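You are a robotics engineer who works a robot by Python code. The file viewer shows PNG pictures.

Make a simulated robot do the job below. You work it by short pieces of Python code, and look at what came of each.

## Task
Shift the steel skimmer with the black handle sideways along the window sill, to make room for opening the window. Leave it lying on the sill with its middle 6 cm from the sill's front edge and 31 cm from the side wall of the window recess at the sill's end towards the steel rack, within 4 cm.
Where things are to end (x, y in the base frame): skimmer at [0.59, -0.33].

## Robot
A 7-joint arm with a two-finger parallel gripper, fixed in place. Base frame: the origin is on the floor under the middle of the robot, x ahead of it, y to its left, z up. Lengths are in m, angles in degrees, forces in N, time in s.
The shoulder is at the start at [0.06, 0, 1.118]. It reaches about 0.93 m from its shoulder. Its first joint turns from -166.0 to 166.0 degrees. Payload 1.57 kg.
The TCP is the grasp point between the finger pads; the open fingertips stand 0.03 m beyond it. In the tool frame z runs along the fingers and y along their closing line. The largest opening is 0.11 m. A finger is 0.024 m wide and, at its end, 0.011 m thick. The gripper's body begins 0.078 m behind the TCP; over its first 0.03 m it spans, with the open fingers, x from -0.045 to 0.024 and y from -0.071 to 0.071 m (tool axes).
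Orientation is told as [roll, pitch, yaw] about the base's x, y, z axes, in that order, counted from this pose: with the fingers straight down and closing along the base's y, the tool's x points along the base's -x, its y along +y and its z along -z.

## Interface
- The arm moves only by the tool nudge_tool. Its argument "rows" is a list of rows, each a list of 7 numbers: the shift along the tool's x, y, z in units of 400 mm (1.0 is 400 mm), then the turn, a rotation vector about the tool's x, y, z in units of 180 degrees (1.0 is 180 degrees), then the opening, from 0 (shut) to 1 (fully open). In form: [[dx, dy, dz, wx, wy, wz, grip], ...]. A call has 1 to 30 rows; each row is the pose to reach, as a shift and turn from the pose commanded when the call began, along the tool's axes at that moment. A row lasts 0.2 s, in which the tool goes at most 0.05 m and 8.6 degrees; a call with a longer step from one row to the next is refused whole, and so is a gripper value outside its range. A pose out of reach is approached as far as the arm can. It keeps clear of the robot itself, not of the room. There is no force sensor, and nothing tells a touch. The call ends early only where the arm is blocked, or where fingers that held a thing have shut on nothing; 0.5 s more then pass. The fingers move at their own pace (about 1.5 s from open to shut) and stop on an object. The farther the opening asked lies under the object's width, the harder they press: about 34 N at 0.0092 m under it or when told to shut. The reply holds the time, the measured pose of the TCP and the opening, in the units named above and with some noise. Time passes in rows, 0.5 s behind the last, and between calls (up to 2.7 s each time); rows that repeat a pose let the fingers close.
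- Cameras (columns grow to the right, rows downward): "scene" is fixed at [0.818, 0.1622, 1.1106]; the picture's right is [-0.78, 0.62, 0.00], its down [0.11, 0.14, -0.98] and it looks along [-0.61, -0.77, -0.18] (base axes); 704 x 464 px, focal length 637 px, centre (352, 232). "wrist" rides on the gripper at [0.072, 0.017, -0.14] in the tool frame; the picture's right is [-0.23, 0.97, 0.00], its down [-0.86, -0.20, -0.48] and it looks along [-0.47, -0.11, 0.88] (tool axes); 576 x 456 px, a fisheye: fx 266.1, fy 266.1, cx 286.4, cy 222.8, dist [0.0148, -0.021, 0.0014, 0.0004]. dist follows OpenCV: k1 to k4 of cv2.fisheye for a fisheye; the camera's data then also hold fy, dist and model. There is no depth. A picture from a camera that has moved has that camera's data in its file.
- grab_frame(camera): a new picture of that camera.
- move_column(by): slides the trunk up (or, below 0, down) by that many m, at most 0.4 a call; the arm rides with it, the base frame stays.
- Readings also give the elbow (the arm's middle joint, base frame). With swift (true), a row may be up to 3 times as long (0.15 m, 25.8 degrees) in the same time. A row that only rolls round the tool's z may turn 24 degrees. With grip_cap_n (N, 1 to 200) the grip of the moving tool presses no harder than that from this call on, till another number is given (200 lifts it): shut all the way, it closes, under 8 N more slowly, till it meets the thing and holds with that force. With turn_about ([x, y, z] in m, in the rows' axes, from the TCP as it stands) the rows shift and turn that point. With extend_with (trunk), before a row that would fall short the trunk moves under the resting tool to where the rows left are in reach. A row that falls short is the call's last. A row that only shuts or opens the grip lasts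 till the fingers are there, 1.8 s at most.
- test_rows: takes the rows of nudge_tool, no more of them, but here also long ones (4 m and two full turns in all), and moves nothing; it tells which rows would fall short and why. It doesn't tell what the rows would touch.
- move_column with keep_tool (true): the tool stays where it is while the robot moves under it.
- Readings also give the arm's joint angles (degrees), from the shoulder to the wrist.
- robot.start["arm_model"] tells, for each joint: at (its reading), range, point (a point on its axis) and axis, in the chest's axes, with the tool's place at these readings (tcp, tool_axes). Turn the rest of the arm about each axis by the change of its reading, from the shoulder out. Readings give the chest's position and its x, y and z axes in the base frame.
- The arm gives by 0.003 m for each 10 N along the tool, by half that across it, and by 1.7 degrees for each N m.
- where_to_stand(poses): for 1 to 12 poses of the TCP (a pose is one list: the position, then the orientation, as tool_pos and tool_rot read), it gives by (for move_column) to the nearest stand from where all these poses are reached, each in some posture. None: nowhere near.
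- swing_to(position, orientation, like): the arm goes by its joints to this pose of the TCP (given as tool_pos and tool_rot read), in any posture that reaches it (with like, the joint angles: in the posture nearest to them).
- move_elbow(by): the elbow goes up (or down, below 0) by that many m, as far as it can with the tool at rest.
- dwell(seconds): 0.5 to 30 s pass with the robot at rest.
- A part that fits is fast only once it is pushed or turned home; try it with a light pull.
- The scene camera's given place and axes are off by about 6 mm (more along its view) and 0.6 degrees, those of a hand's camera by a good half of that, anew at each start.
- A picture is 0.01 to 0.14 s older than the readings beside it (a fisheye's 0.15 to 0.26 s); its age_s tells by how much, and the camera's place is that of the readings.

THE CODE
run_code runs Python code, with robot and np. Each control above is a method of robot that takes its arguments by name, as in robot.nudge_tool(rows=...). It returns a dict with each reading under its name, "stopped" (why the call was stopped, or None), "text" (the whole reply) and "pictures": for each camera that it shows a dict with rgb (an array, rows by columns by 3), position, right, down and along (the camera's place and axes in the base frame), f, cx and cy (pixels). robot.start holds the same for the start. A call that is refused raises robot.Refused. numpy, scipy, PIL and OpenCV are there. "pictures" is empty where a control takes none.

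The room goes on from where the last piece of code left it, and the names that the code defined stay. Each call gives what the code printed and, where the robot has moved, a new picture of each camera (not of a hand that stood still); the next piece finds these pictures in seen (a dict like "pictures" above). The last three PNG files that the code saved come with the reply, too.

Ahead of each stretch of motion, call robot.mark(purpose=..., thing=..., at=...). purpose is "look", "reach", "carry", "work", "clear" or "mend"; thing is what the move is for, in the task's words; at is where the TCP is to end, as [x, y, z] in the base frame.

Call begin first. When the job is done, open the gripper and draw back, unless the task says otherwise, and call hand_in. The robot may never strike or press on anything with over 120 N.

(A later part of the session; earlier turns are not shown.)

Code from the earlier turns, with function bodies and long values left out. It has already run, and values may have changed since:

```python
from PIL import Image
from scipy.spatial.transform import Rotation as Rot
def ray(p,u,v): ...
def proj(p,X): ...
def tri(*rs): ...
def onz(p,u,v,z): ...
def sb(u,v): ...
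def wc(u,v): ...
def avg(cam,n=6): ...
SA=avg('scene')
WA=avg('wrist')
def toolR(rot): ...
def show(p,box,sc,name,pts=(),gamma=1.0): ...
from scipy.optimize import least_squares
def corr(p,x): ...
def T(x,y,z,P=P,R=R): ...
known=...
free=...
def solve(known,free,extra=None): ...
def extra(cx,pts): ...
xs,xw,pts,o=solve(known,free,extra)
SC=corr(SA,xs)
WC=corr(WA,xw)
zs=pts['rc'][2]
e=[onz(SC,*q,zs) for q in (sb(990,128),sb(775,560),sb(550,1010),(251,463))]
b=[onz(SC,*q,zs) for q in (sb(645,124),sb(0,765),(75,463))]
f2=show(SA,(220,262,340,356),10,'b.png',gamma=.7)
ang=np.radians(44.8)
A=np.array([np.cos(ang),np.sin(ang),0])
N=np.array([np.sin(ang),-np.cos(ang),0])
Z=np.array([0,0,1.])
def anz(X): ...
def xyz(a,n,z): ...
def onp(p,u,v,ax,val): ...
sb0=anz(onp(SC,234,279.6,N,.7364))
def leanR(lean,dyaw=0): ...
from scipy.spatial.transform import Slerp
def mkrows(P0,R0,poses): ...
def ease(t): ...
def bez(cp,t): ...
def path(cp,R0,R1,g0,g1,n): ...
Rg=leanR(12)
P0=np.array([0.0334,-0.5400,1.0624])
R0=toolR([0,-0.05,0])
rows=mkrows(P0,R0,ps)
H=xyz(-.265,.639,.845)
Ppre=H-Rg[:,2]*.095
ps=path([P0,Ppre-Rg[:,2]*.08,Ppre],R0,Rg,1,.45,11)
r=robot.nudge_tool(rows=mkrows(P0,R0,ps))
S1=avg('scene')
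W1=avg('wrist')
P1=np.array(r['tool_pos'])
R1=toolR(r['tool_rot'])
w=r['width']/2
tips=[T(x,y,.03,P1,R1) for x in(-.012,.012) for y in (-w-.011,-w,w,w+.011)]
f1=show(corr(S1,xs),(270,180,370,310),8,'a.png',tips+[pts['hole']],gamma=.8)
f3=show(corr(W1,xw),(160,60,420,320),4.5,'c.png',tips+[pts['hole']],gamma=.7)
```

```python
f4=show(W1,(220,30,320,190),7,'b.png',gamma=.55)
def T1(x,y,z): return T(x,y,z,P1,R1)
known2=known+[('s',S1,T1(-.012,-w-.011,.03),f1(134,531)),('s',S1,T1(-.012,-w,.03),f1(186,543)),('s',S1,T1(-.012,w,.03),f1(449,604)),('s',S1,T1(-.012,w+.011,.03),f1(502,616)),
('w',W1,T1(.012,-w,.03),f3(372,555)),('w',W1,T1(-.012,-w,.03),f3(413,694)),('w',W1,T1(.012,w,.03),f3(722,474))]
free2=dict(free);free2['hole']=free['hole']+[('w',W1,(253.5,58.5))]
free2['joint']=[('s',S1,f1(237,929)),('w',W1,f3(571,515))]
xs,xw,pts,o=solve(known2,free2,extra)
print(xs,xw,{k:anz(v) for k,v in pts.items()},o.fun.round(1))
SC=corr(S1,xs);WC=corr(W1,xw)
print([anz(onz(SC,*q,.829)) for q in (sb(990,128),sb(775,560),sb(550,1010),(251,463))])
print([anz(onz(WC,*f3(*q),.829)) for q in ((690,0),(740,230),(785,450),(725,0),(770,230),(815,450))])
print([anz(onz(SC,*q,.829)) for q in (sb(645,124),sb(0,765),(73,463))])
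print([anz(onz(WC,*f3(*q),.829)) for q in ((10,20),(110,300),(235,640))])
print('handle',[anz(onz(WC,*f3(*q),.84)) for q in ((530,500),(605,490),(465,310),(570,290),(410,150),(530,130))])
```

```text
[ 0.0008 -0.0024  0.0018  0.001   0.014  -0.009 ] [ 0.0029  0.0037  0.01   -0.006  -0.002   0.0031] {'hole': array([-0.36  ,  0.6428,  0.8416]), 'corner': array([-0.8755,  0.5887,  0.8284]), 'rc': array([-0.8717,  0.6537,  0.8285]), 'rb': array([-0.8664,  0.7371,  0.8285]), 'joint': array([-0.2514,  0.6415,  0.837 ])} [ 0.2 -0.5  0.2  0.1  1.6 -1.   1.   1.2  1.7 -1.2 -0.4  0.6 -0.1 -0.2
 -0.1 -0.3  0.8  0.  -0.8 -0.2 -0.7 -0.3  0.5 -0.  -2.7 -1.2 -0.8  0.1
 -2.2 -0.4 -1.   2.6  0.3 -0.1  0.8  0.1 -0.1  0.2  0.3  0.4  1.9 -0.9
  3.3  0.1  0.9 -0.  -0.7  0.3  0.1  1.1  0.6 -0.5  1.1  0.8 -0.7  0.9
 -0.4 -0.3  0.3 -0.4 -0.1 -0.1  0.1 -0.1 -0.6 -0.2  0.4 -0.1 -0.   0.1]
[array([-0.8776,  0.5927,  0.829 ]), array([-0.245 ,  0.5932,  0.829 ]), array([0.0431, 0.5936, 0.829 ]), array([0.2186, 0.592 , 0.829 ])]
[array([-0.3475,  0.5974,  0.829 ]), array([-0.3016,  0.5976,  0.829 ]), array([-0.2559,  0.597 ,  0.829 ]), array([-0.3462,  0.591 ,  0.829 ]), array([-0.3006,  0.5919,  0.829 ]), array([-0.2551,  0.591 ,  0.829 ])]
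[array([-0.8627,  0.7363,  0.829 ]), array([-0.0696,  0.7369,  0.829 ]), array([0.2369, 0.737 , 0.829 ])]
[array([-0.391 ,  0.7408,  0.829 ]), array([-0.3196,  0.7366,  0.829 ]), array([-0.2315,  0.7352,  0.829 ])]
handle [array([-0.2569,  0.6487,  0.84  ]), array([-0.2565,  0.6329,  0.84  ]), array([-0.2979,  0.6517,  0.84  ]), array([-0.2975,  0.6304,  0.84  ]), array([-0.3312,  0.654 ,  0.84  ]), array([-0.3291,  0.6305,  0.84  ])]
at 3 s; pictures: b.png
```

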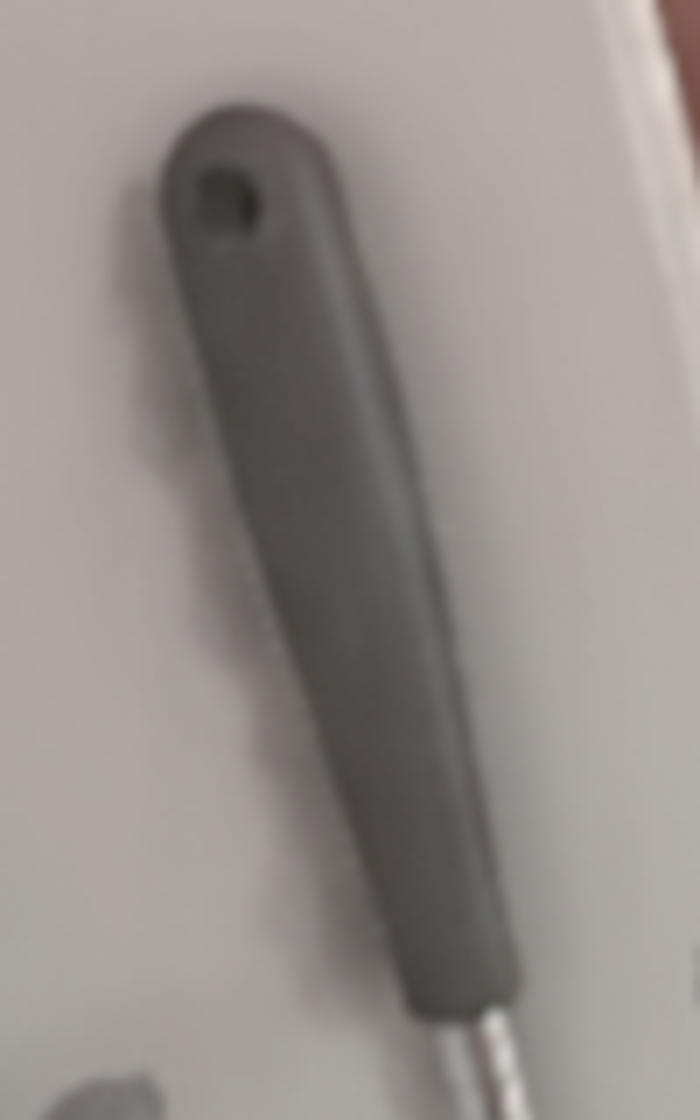

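```python
free2['hole']=free['hole']+[('w',W1,f4(229,203))]
xs,xw,pts,o=solve(known2,free2,extra);print({k:anz(v) for k,v in pts.items()})
Rg2=leanR(3,0.5)
Pg=xyz(-.279,.6413,.8322)-Rg2[:,2]*.03
n=8;sl=Slerp([0,1],Rot.from_matrix([Rg,Rg2]));ps=[]
tip0=Ppre+Rg[:,2]*.03;tip1=Pg+Rg2[:,2]*.03
for i in range(1,n+1):
    t=ease(i/n);Ri=sl(t).as_matrix()
    p=bez([tip0,tip1-Rg2[:,2]*.035,tip1],t)-Ri[:,2]*.03
    ps.append((p,Ri,.45+(.37-.45)*min(1,i/2)))
    wc_=anz(p-Ri[:,2]*.243);print(anz(p),'wrist gap',round(np.hypot(.666-wc_[1],max(0,1.147-wc_[2]))-.04,3))
robot.mark(purpose='reach',thing='steel skimmer with the black handle',at=list(map(float,Pg)))
r=robot.nudge_tool(rows=mkrows(Ppre,Rg,ps));print(r['text'],Pg)
S2=avg('scene');W2=avg('wrist')
f1=show(S2,(220,220,360,360),7,'a.png',gamma=.8)
f3=show(W2,(160,0,420,290),4,'c.png',gamma=.7)
```

```text
{'hole': array([-0.3602,  0.6436,  0.8415]), 'corner': array([-0.8761,  0.5889,  0.8282]), 'rc': array([-0.8724,  0.6539,  0.8283]), 'rb': array([-0.8672,  0.7375,  0.8283]), 'joint': array([-0.2514,  0.6416,  0.837 ])}
[-0.2662  0.6206  0.9344] wrist gap 0.054
[-0.269   0.624   0.9253] wrist gap 0.047
[-0.2725  0.6283  0.9126] wrist gap 0.036
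[-0.2755  0.6325  0.8985] wrist gap 0.026
[-0.2776  0.6359  0.8848] wrist gap 0.019
[-0.2787  0.6381  0.8732] wrist gap 0.016
[-0.279   0.6393  0.8652] wrist gap 0.017
[-0.279   0.6397  0.8622] wrist gap 0.017
time_s: 4.7
tool_pos: [0.2529, -0.6493, 0.8632]
tool_rot: [-3.2, 0.0, 45.3]
width: 0.0411
joint angles: [74.4, 67.0, 4.3, 38.1, -3.9, 67.6, -116.1]
elbow: [0.1422, -0.294, 1.1946]
joints allow a turn about the tool's z of: [290.0, -50.0]
trunk travel left (down, up): [-0.525, 0.065]
chest position: [-0.0, -0.0006, 1.1171]
chest axes: [[1.0, 0.0, -0.0001], [0.0, 1.0, 0.0002], [0.0001, -0.0002, 1.0]] [ 0.2528 -0.6505  0.8622]
at 5 s; pictures: scene, wrist, a.png, c.png
```

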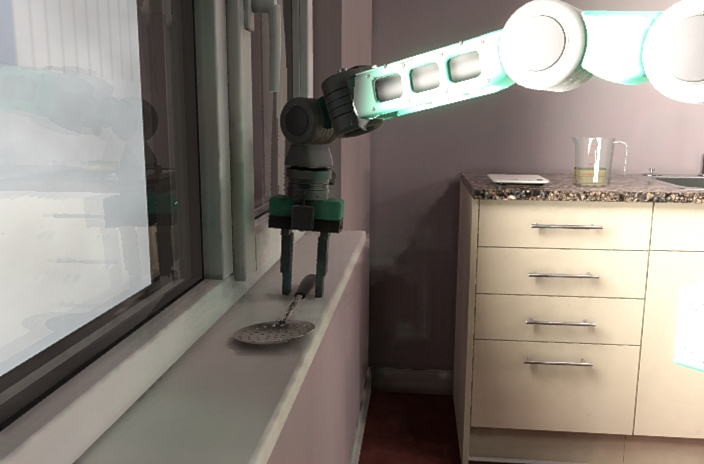

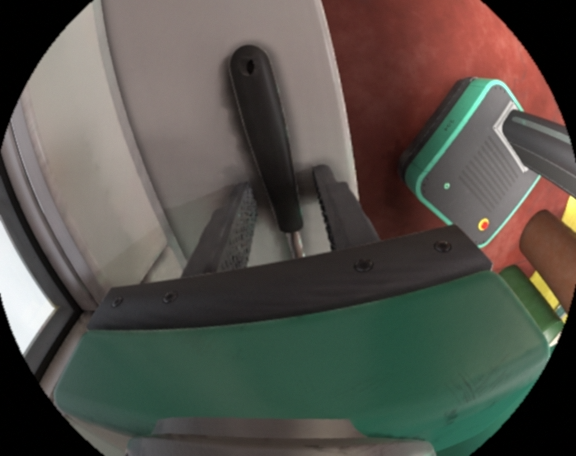

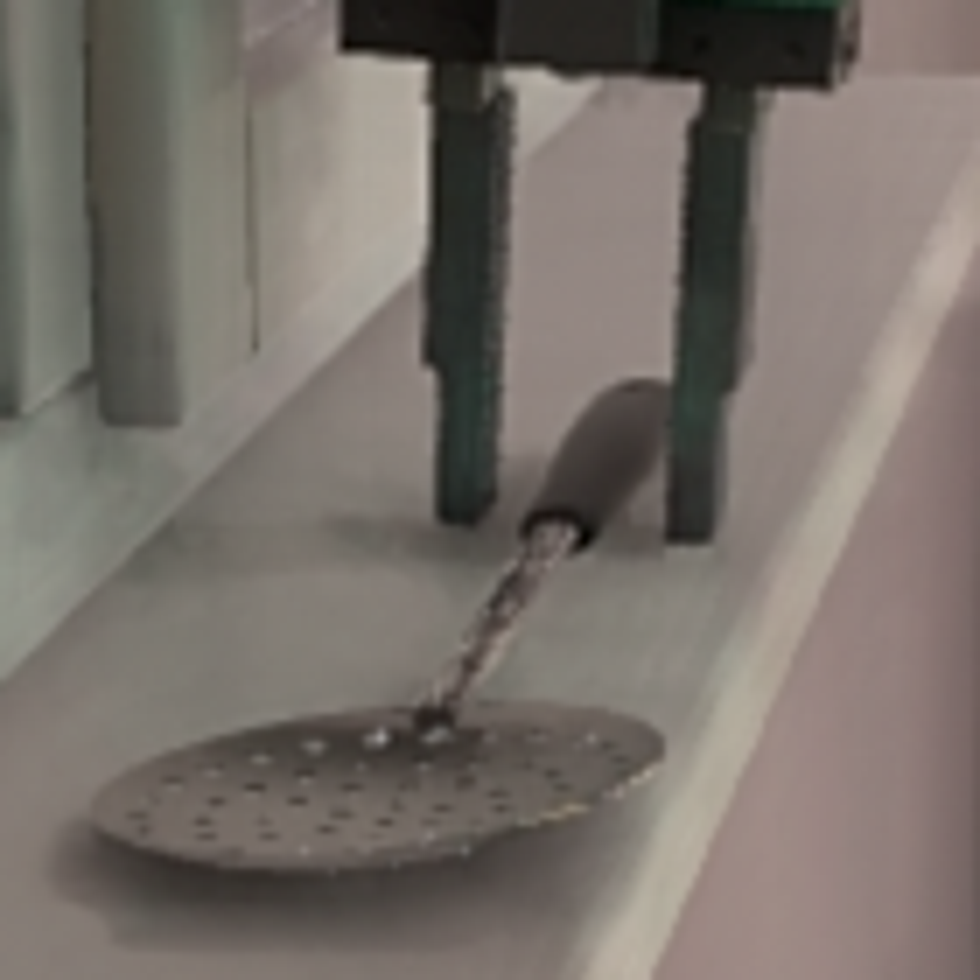

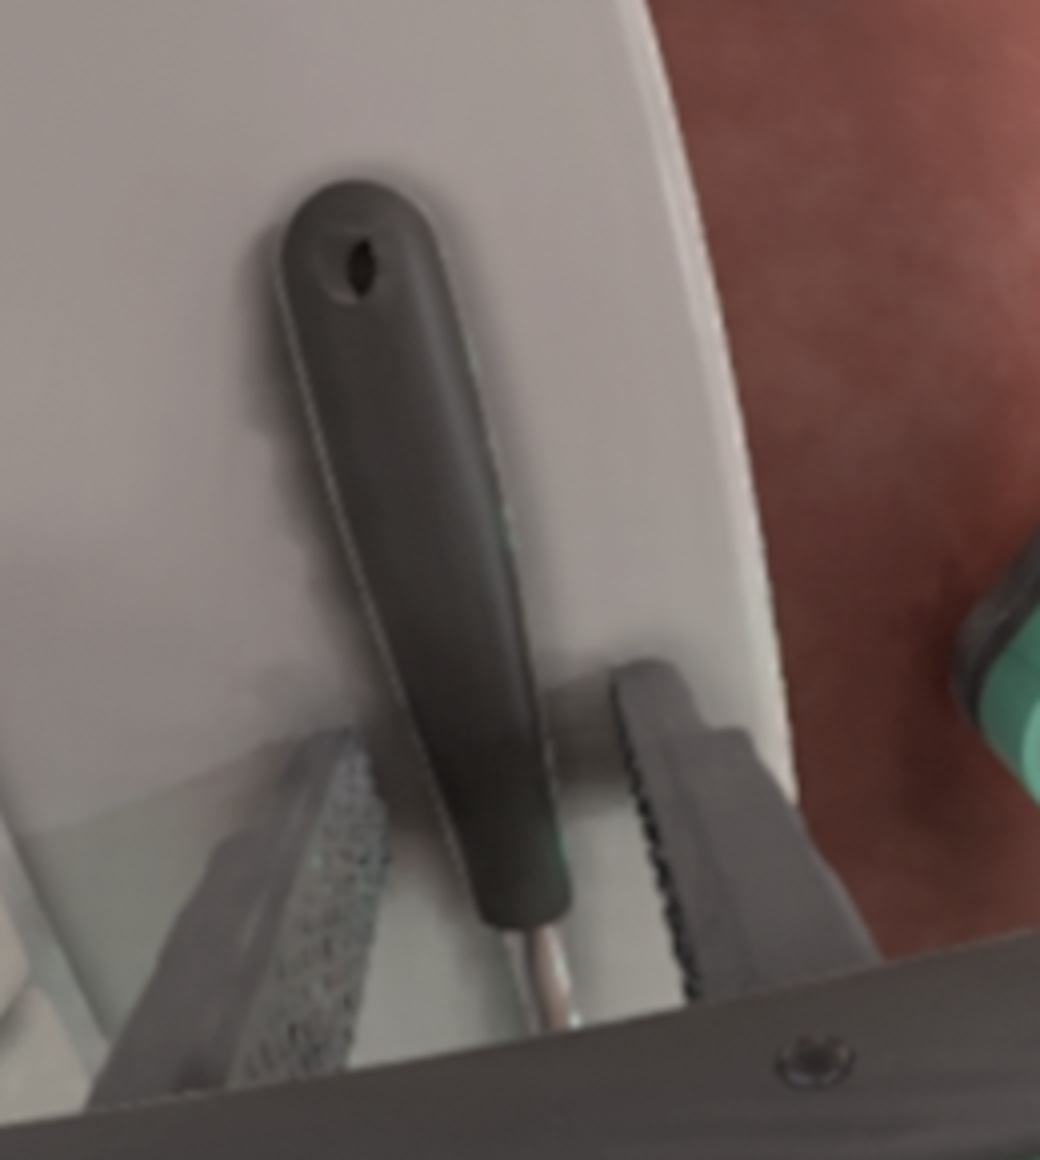

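```python
Pg2=Pg-Z*.0015+N*.001
r=robot.nudge_tool(rows=mkrows(Pg,Rg2,[(Pg2,Rg2,.3),(Pg2,Rg2,0)]));print(r['text'])
rgrasp=r
S3=avg('scene',3);W3=avg('wrist',3)
show(S3,(200,190,360,360),6,'a.png',gamma=.8)
if .011<r['width']<.024 and not r['stopped']:
    Pend=Pg2+A*.378+N*.009
    robot.mark(purpose='carry',thing='steel skimmer with the black handle',at=list(map(float,Pend)))
    Pl=Pg2+Z*.03-N*.014+A*.035
    ps=path([Pg2,Pg2+Z*.022-N*.01,Pl],Rg2,Rg2,0,0,5)
    r=robot.nudge_tool(rows=mkrows(Pg2,Rg2,ps));print(r['text'])
    S4=avg('scene',3);W4=avg('wrist',3)
    f1=show(S4,(200,190,360,360),6,'b.png',gamma=.8)
```

```text
time_s: 5.5
tool_pos: [0.2532, -0.6504, 0.8618]
tool_rot: [-3.2, 0.1, 45.3]
width: 0.021
joint angles: [74.4, 67.3, 4.3, 37.9, -3.8, 67.6, -116.2]
elbow: [0.1387, -0.2924, 1.1921]
joints allow a turn about the tool's z of: [290.0, -50.0]
trunk travel left (down, up): [-0.525, 0.065]
chest position: [-0.0002, -0.0003, 1.1171]
chest axes: [[1.0, -0.0001, 0.0001], [0.0001, 1.0, 0.0], [-0.0001, 0.0, 1.0]]
time_s: 6.9
tool_pos: [0.2682, -0.6152, 0.8907]
tool_rot: [-2.8, -0.1, 45.3]
width: 0.0205
joint angles: [72.3, 54.6, 8.9, 49.6, -3.3, 64.2, -114.5]
elbow: [0.1488, -0.271, 1.2429]
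joints allow a turn about the tool's z of: [280.0, -50.0]
trunk travel left (down, up): [-0.525, 0.065]
chest position: [-0.0001, -0.0003, 1.1171]
chest axes: [[1.0, 0.0001, 0.0], [-0.0001, 1.0, -0.0001], [0.0, 0.0001, 1.0]]
at 7 s; pictures: scene, wrist, a.png, b.png
```

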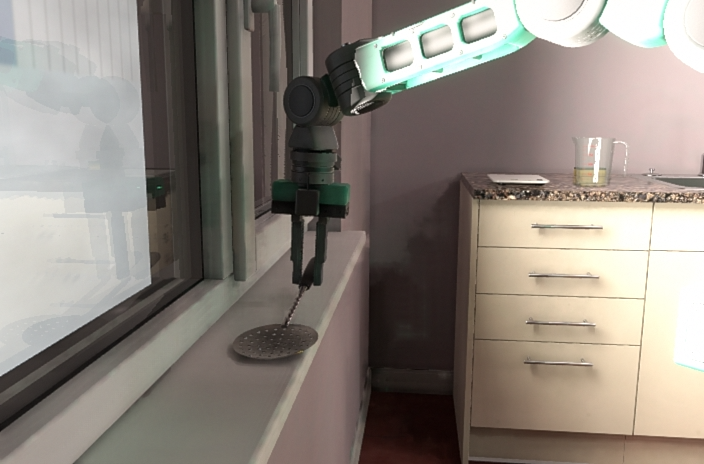

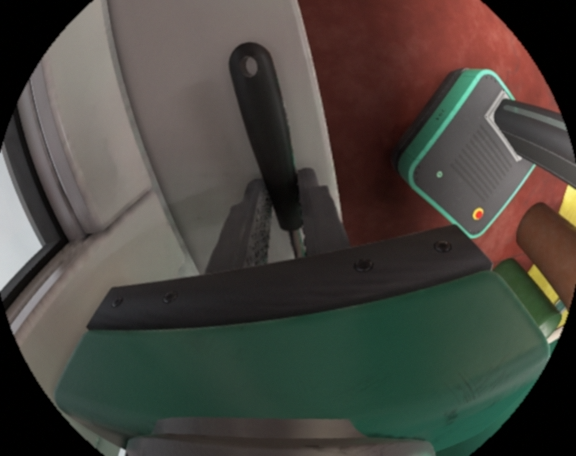

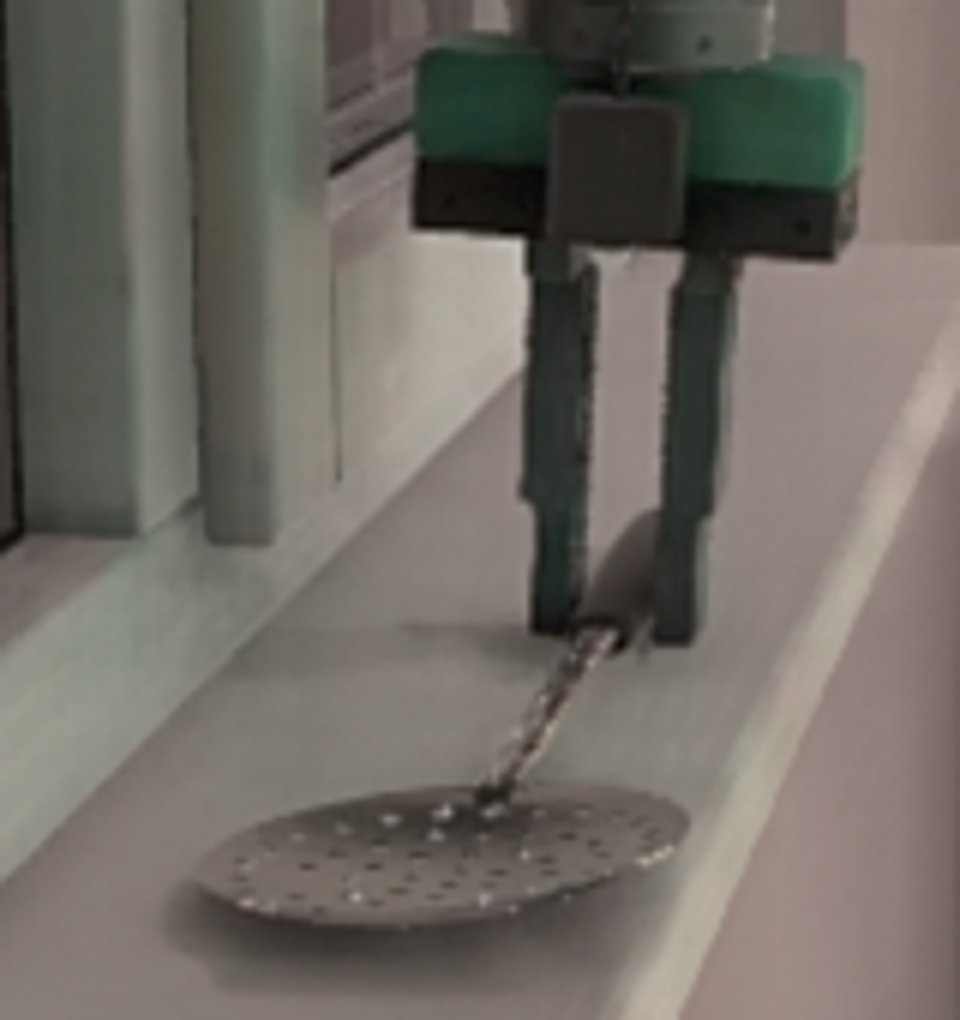

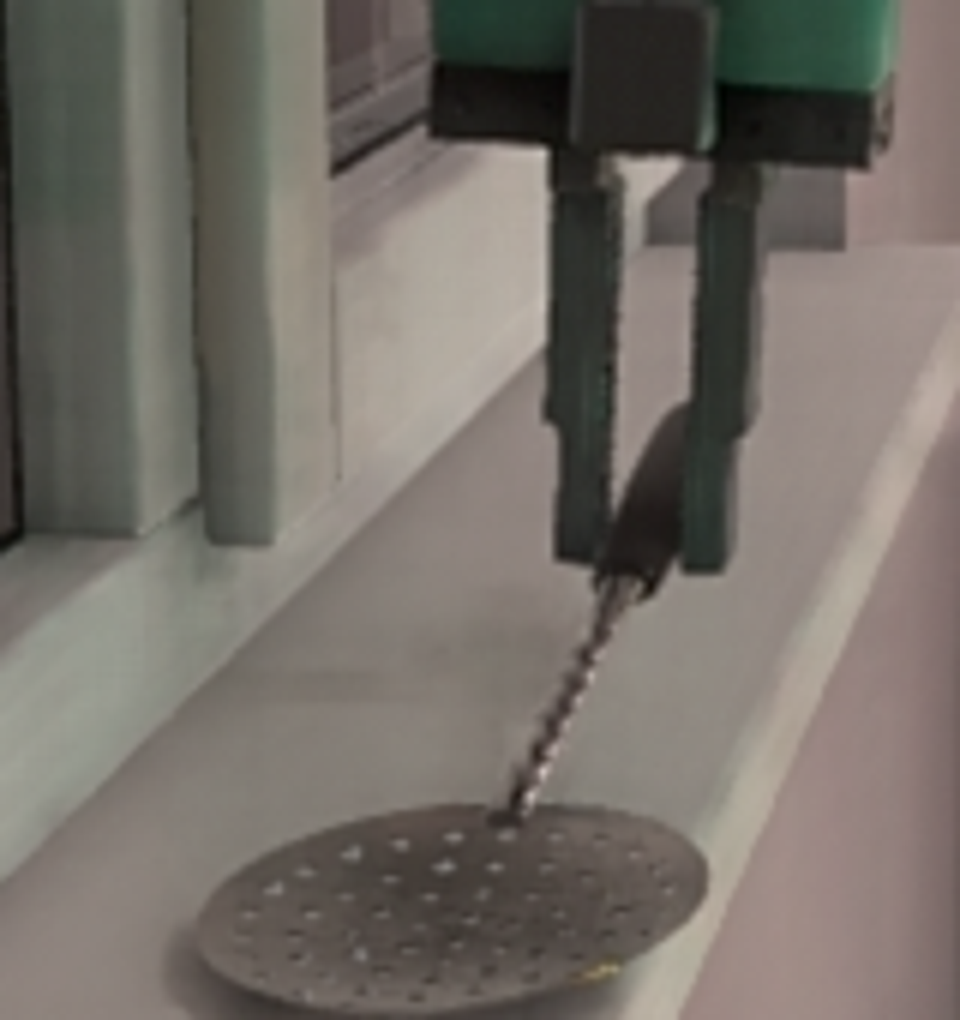

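```python
SC=corr(S4,xs);WC=corr(W4,xw)
j=tri(ray(SC,*f1(626,588)),ray(WC,292,228));print('joint',anz(j[0]),j[1])
J=j[0]
neck0=onp(SC,*f1(492,797),N,.6405);print('neck0',anz(neck0));L=np.linalg.norm(neck0-pts['joint']);print(L)
o_,d_=ray(SC,*f1(506,820))
ts=np.linspace(.6,.95,3501);k=np.argmin([abs(np.linalg.norm(o_+d_*t-J)-L) for t in ts]);nk=o_+d_*ts[k];print('neck',anz(nk),np.degrees(np.arcsin((nk-J)[2]/L)))
S4=avg('scene',6)
show(S4,(210,260,350,380),7,'a.png',gamma=.8)
show(S3,(210,260,350,380),7,'b.png',gamma=.8)
a=np.hstack([W3['rgb'][20:280,200:360],W4['rgb'][20:280,200:360]])
Image.fromarray((255*(a/255.)**.6).astype(np.uint8)).resize((1280,1040),Image.BICUBIC).save('c.png')
```

```text
joint [-0.215   0.6273  0.8603] [np.float64(0.0007348202613506384), np.float64(0.0007348202613505531)]
neck0 [-0.1226  0.6405  0.8358]
0.1287710405671474
neck [-0.0875  0.6297  0.8426] -7.884374059135034
at 7 s; pictures: a.png, b.png, c.png
```

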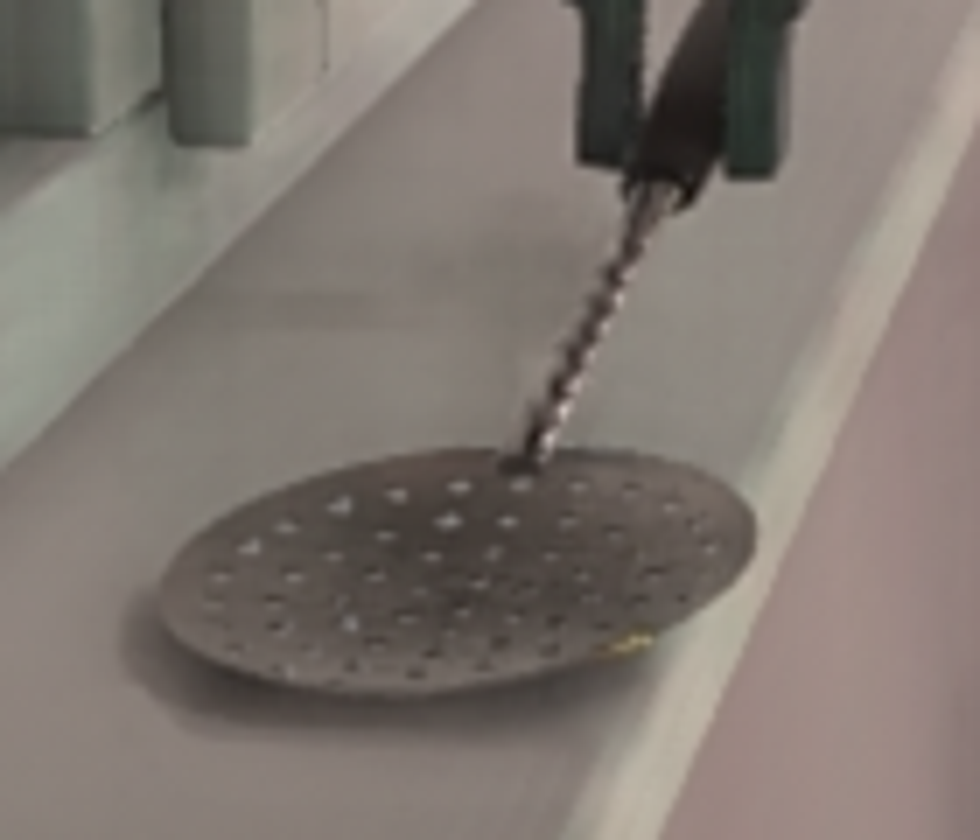

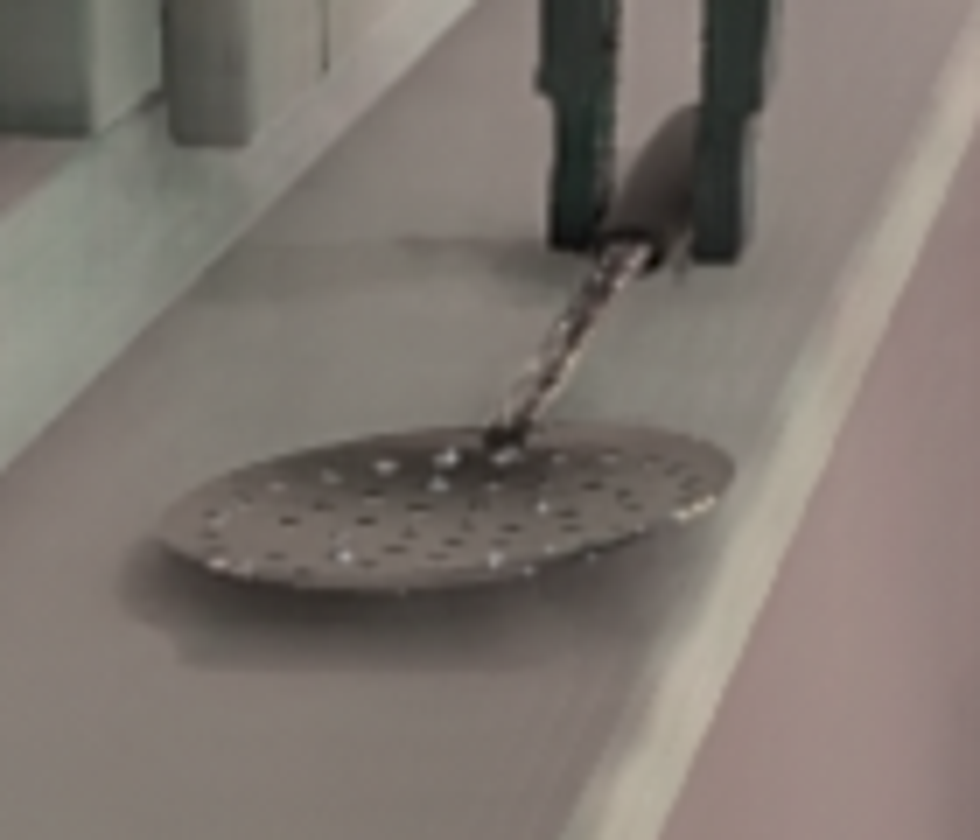

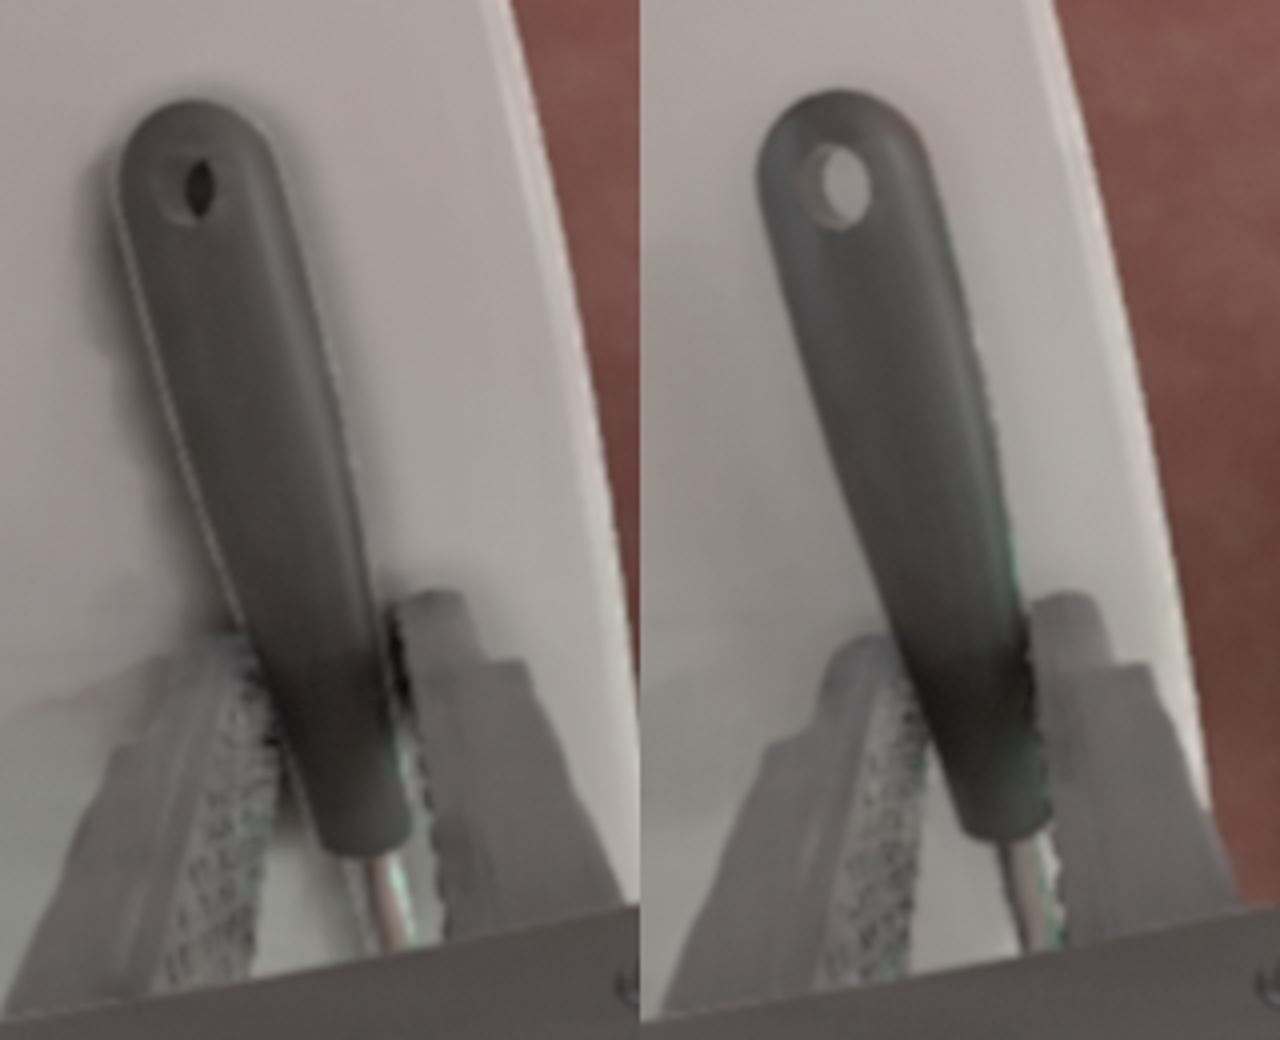

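```python
Pd=Pl-Z*.0295
Ps=Pd+A*(-.147-Pd@A)+N*.0003;Ps[2]=Pg2[2]
robot.mark(purpose='mend',thing='steel skimmer with the black handle',at=list(map(float,Ps)))
ps=path([Pl,Pd],Rg2,Rg2,0,0,5)+[(Pd,Rg2,.34)]+path([Pd,Pd+Z*.012+A*.01,Ps+Z*.012-A*.01,Ps],Rg2,Rg2,.34,.34,6)
r=robot.nudge_tool(rows=mkrows(Pl,Rg2,ps));print(r['text'],Ps)
S5=avg('scene',4);W5=avg('wrist',4)
f1=show(S5,(210,240,350,380),7,'a.png',gamma=.8)
f3=show(W5,(160,0,420,290),4,'c.png',gamma=.7)
```

```text
time_s: 10.2
tool_pos: [0.3369, -0.5478, 0.862]
tool_rot: [-3.1, 0.0, 45.2]
width: 0.0378
joint angles: [63.8, 46.2, 15.0, 60.8, -1.7, 55.1, -107.6]
elbow: [0.176, -0.2421, 1.2707]
joints allow a turn about the tool's z of: [280.0, -60.0]
trunk travel left (down, up): [-0.525, 0.065]
chest position: [-0.0002, -0.0004, 1.1171]
chest axes: [[1.0, 0.0, 0.0], [0.0, 1.0, 0.0001], [0.0, -0.0001, 1.0]] [ 0.3375 -0.5485  0.8607]
at 10 s; pictures: scene, wrist, a.png, c.png
```

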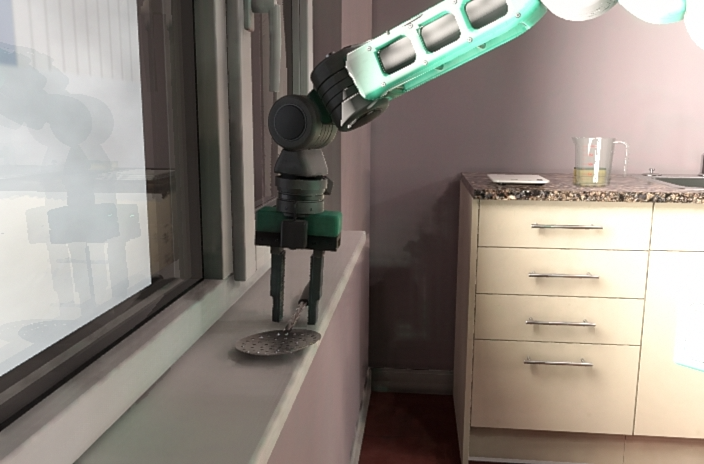

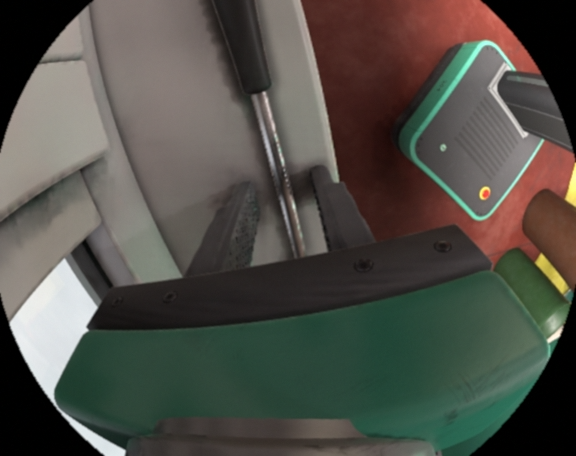

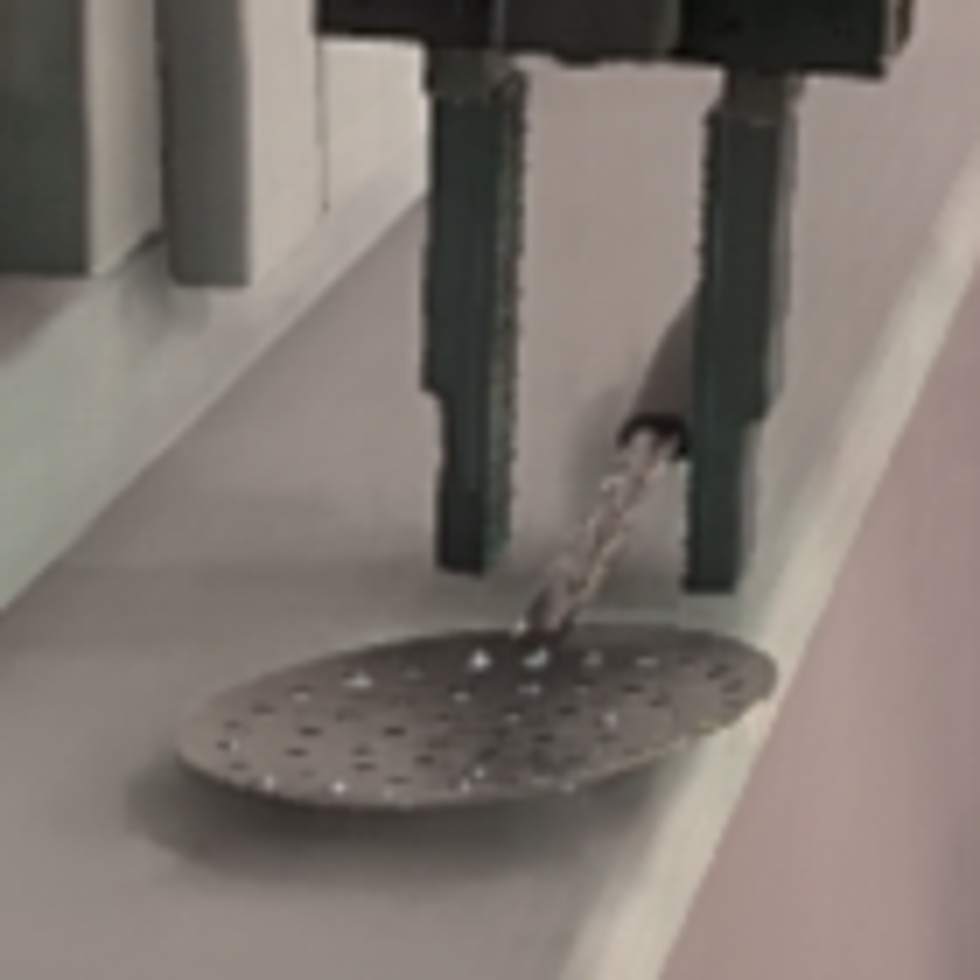

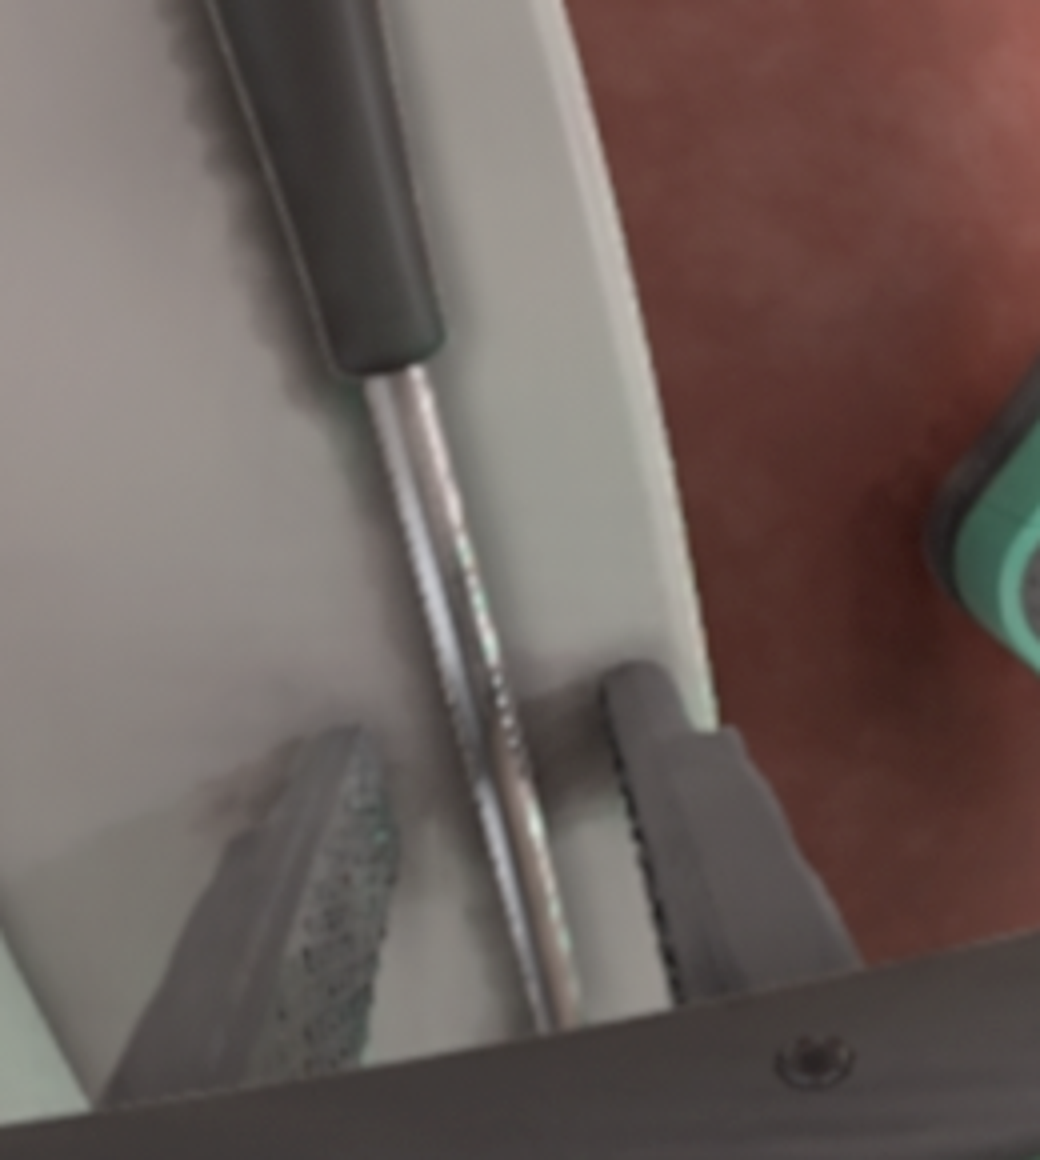

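```python
Ps2=Ps-Z*.001-N*.0005
r=robot.nudge_tool(rows=mkrows(Ps,Rg2,[(Ps2,Rg2,.25),(Ps2,Rg2,0)]));print(r['text'])
rg2=r
S6=avg('scene',4);W6=avg('wrist',4)
f1=show(S6,(210,240,350,380),7,'a.png',gamma=.8)
f3=show(W6,(160,0,420,290),4,'c.png',gamma=.7)
Pend=Ps2+A*.343+N*.022
print(anz(Pend),robot.test_rows(rows=mkrows(Ps2,Rg2,path([Ps2,Ps2+Z*.05+N*.01,Pend+Z*.05,Pend],Rg2,Rg2,0,0,20)))['text'])
```

```text
time_s: 11.3
tool_pos: [0.3373, -0.5476, 0.86]
tool_rot: [-3.1, 0.0, 45.2]
width: 0.0082
joint angles: [63.8, 46.3, 15.0, 60.7, -1.7, 55.2, -107.6]
elbow: [0.1771, -0.2428, 1.2696]
joints allow a turn about the tool's z of: [280.0, -60.0]
trunk travel left (down, up): [-0.525, 0.065]
chest position: [-0.0002, -0.0003, 1.1171]
chest axes: [[1.0, -0.0001, 0.0001], [0.0001, 1.0, 0.0], [-0.0001, 0.0, 1.0]]
[0.196  0.6485 0.8597] every row is in reach
at 11 s; pictures: scene, wrist, a.png, c.png
```

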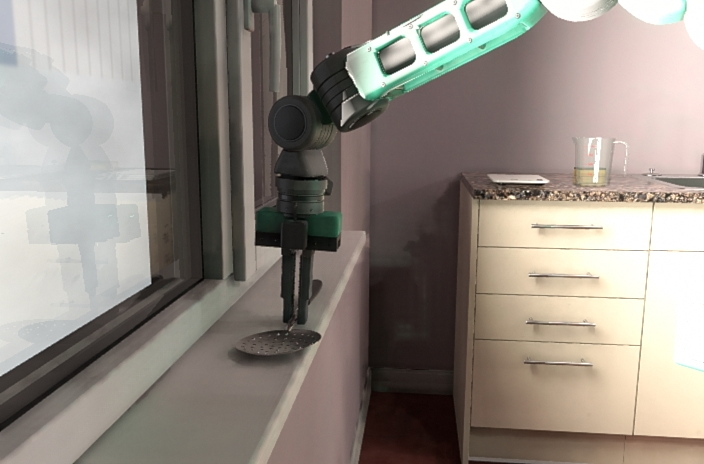

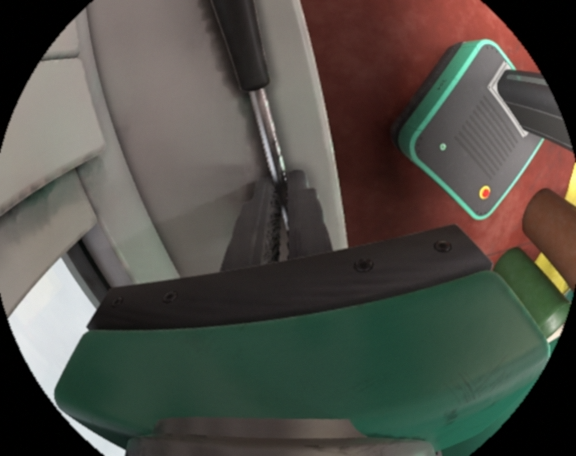

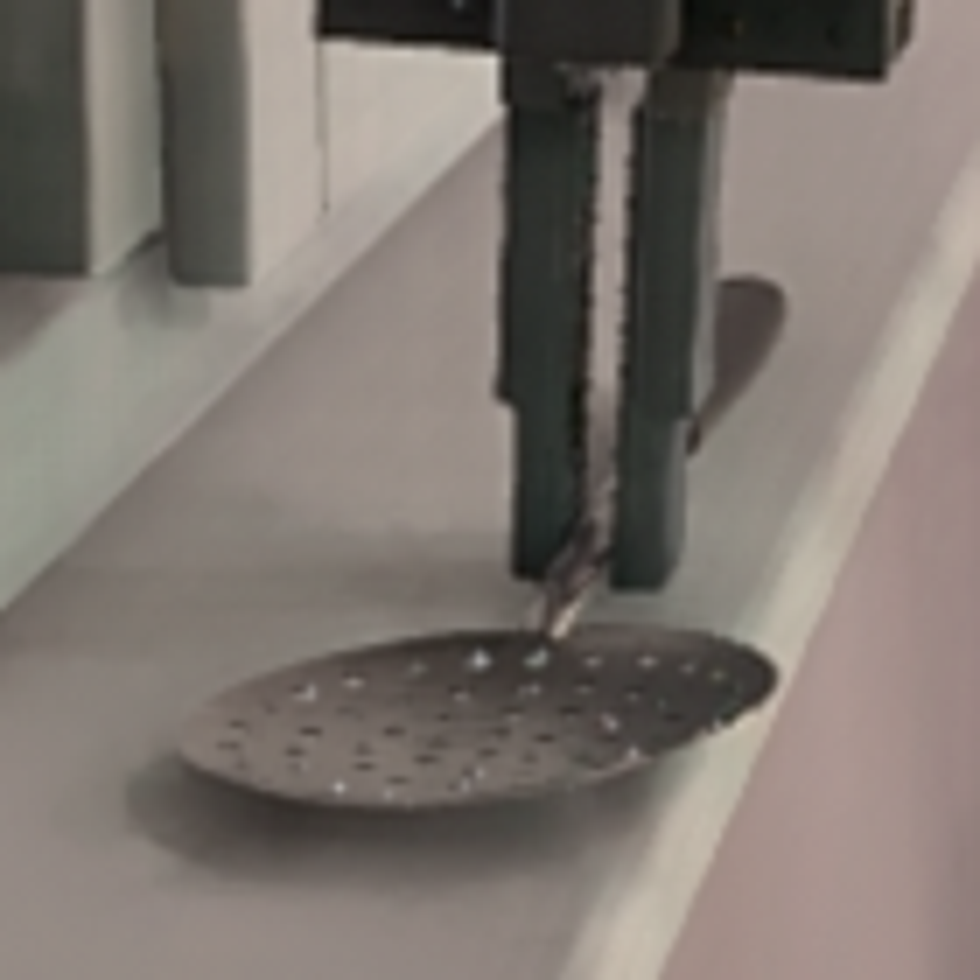

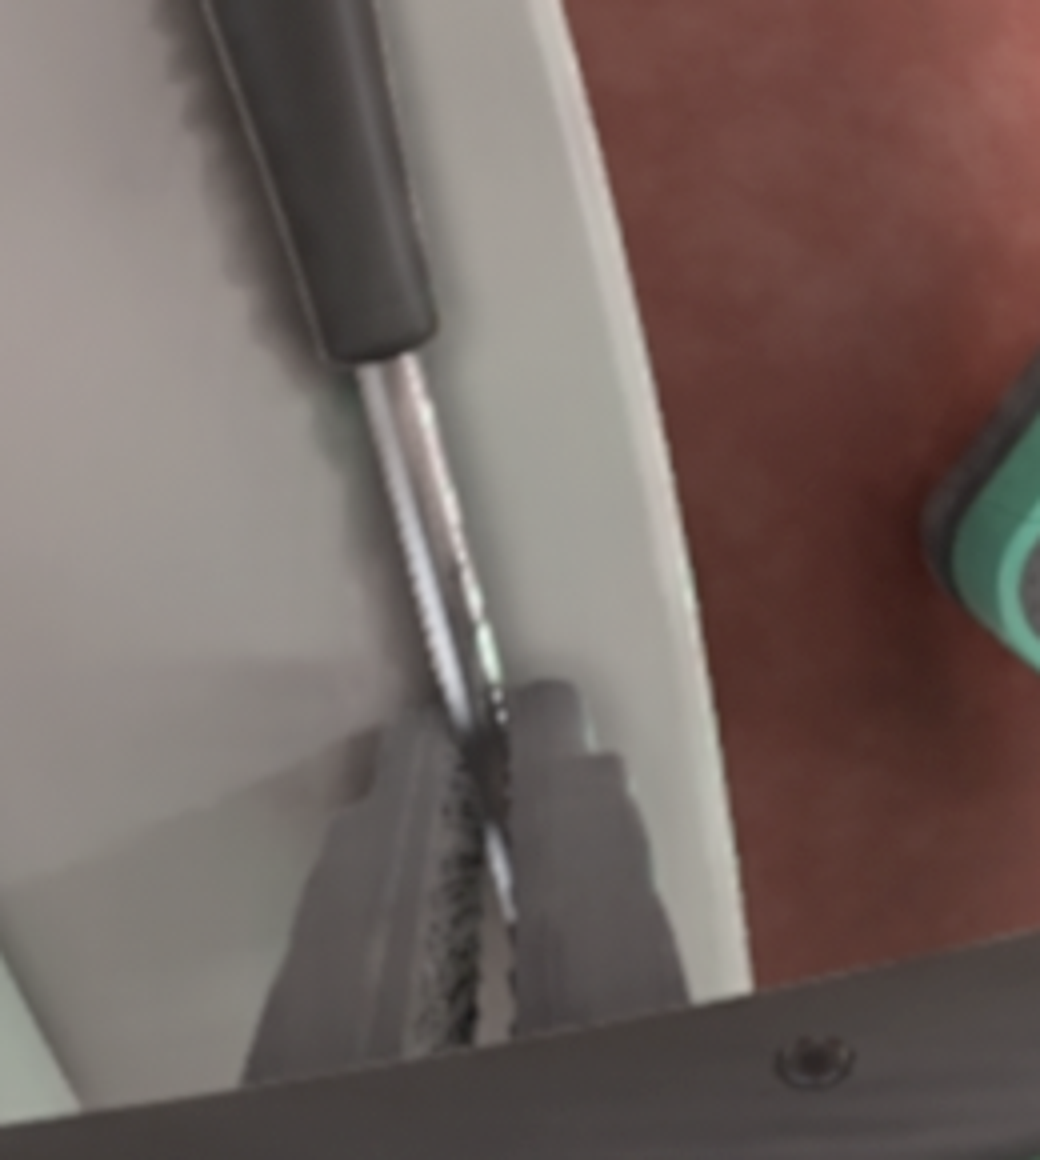

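```python
Pa=Pend+Z*.018
robot.mark(purpose='carry',thing='steel skimmer with the black handle',at=list(map(float,Pend)))
ps=path([Ps2,Ps2+Z*.05,Ps2+Z*.045+A*.17+N*.015,Pend+Z*.05,Pa],Rg2,Rg2,0,0,17)
print(max(np.linalg.norm(a[0]-b[0]) for a,b in zip(ps,ps[1:])))
r=robot.nudge_tool(rows=mkrows(Ps2,Rg2,ps));print(r['text'],Pa)
S7=avg('scene',4);W7=avg('wrist',4)
f1=show(S7,(60,300,340,464),4,'a.png',gamma=.8)
f3=show(W7,(160,0,420,290),4,'c.png',gamma=.7)
```

```text
0.045327277086055155
time_s: 13.5
tool_pos: [0.4722, -0.4322, 0.9044]
tool_rot: [-3.1, 0.1, 45.2]
width: 0.0
joint angles: [46.4, 38.5, 15.7, 66.2, 0.1, 56.6, -91.6]
elbow: [0.2294, -0.1771, 1.3021]
joints allow a turn about the tool's z of: [260.0, -80.0]
trunk travel left (down, up): [-0.525, 0.065]
chest position: [-0.0005, -0.0008, 1.1171]
chest axes: [[1.0, 0.0, 0.0003], [0.0, 1.0, 0.0004], [-0.0003, -0.0004, 1.0]]
stopped in row 9: the held thing left the tool; the commanded pose is now the measured one [ 0.5961 -0.3221  0.8777]
at 14 s; pictures: scene, wrist, a.png, c.png
```

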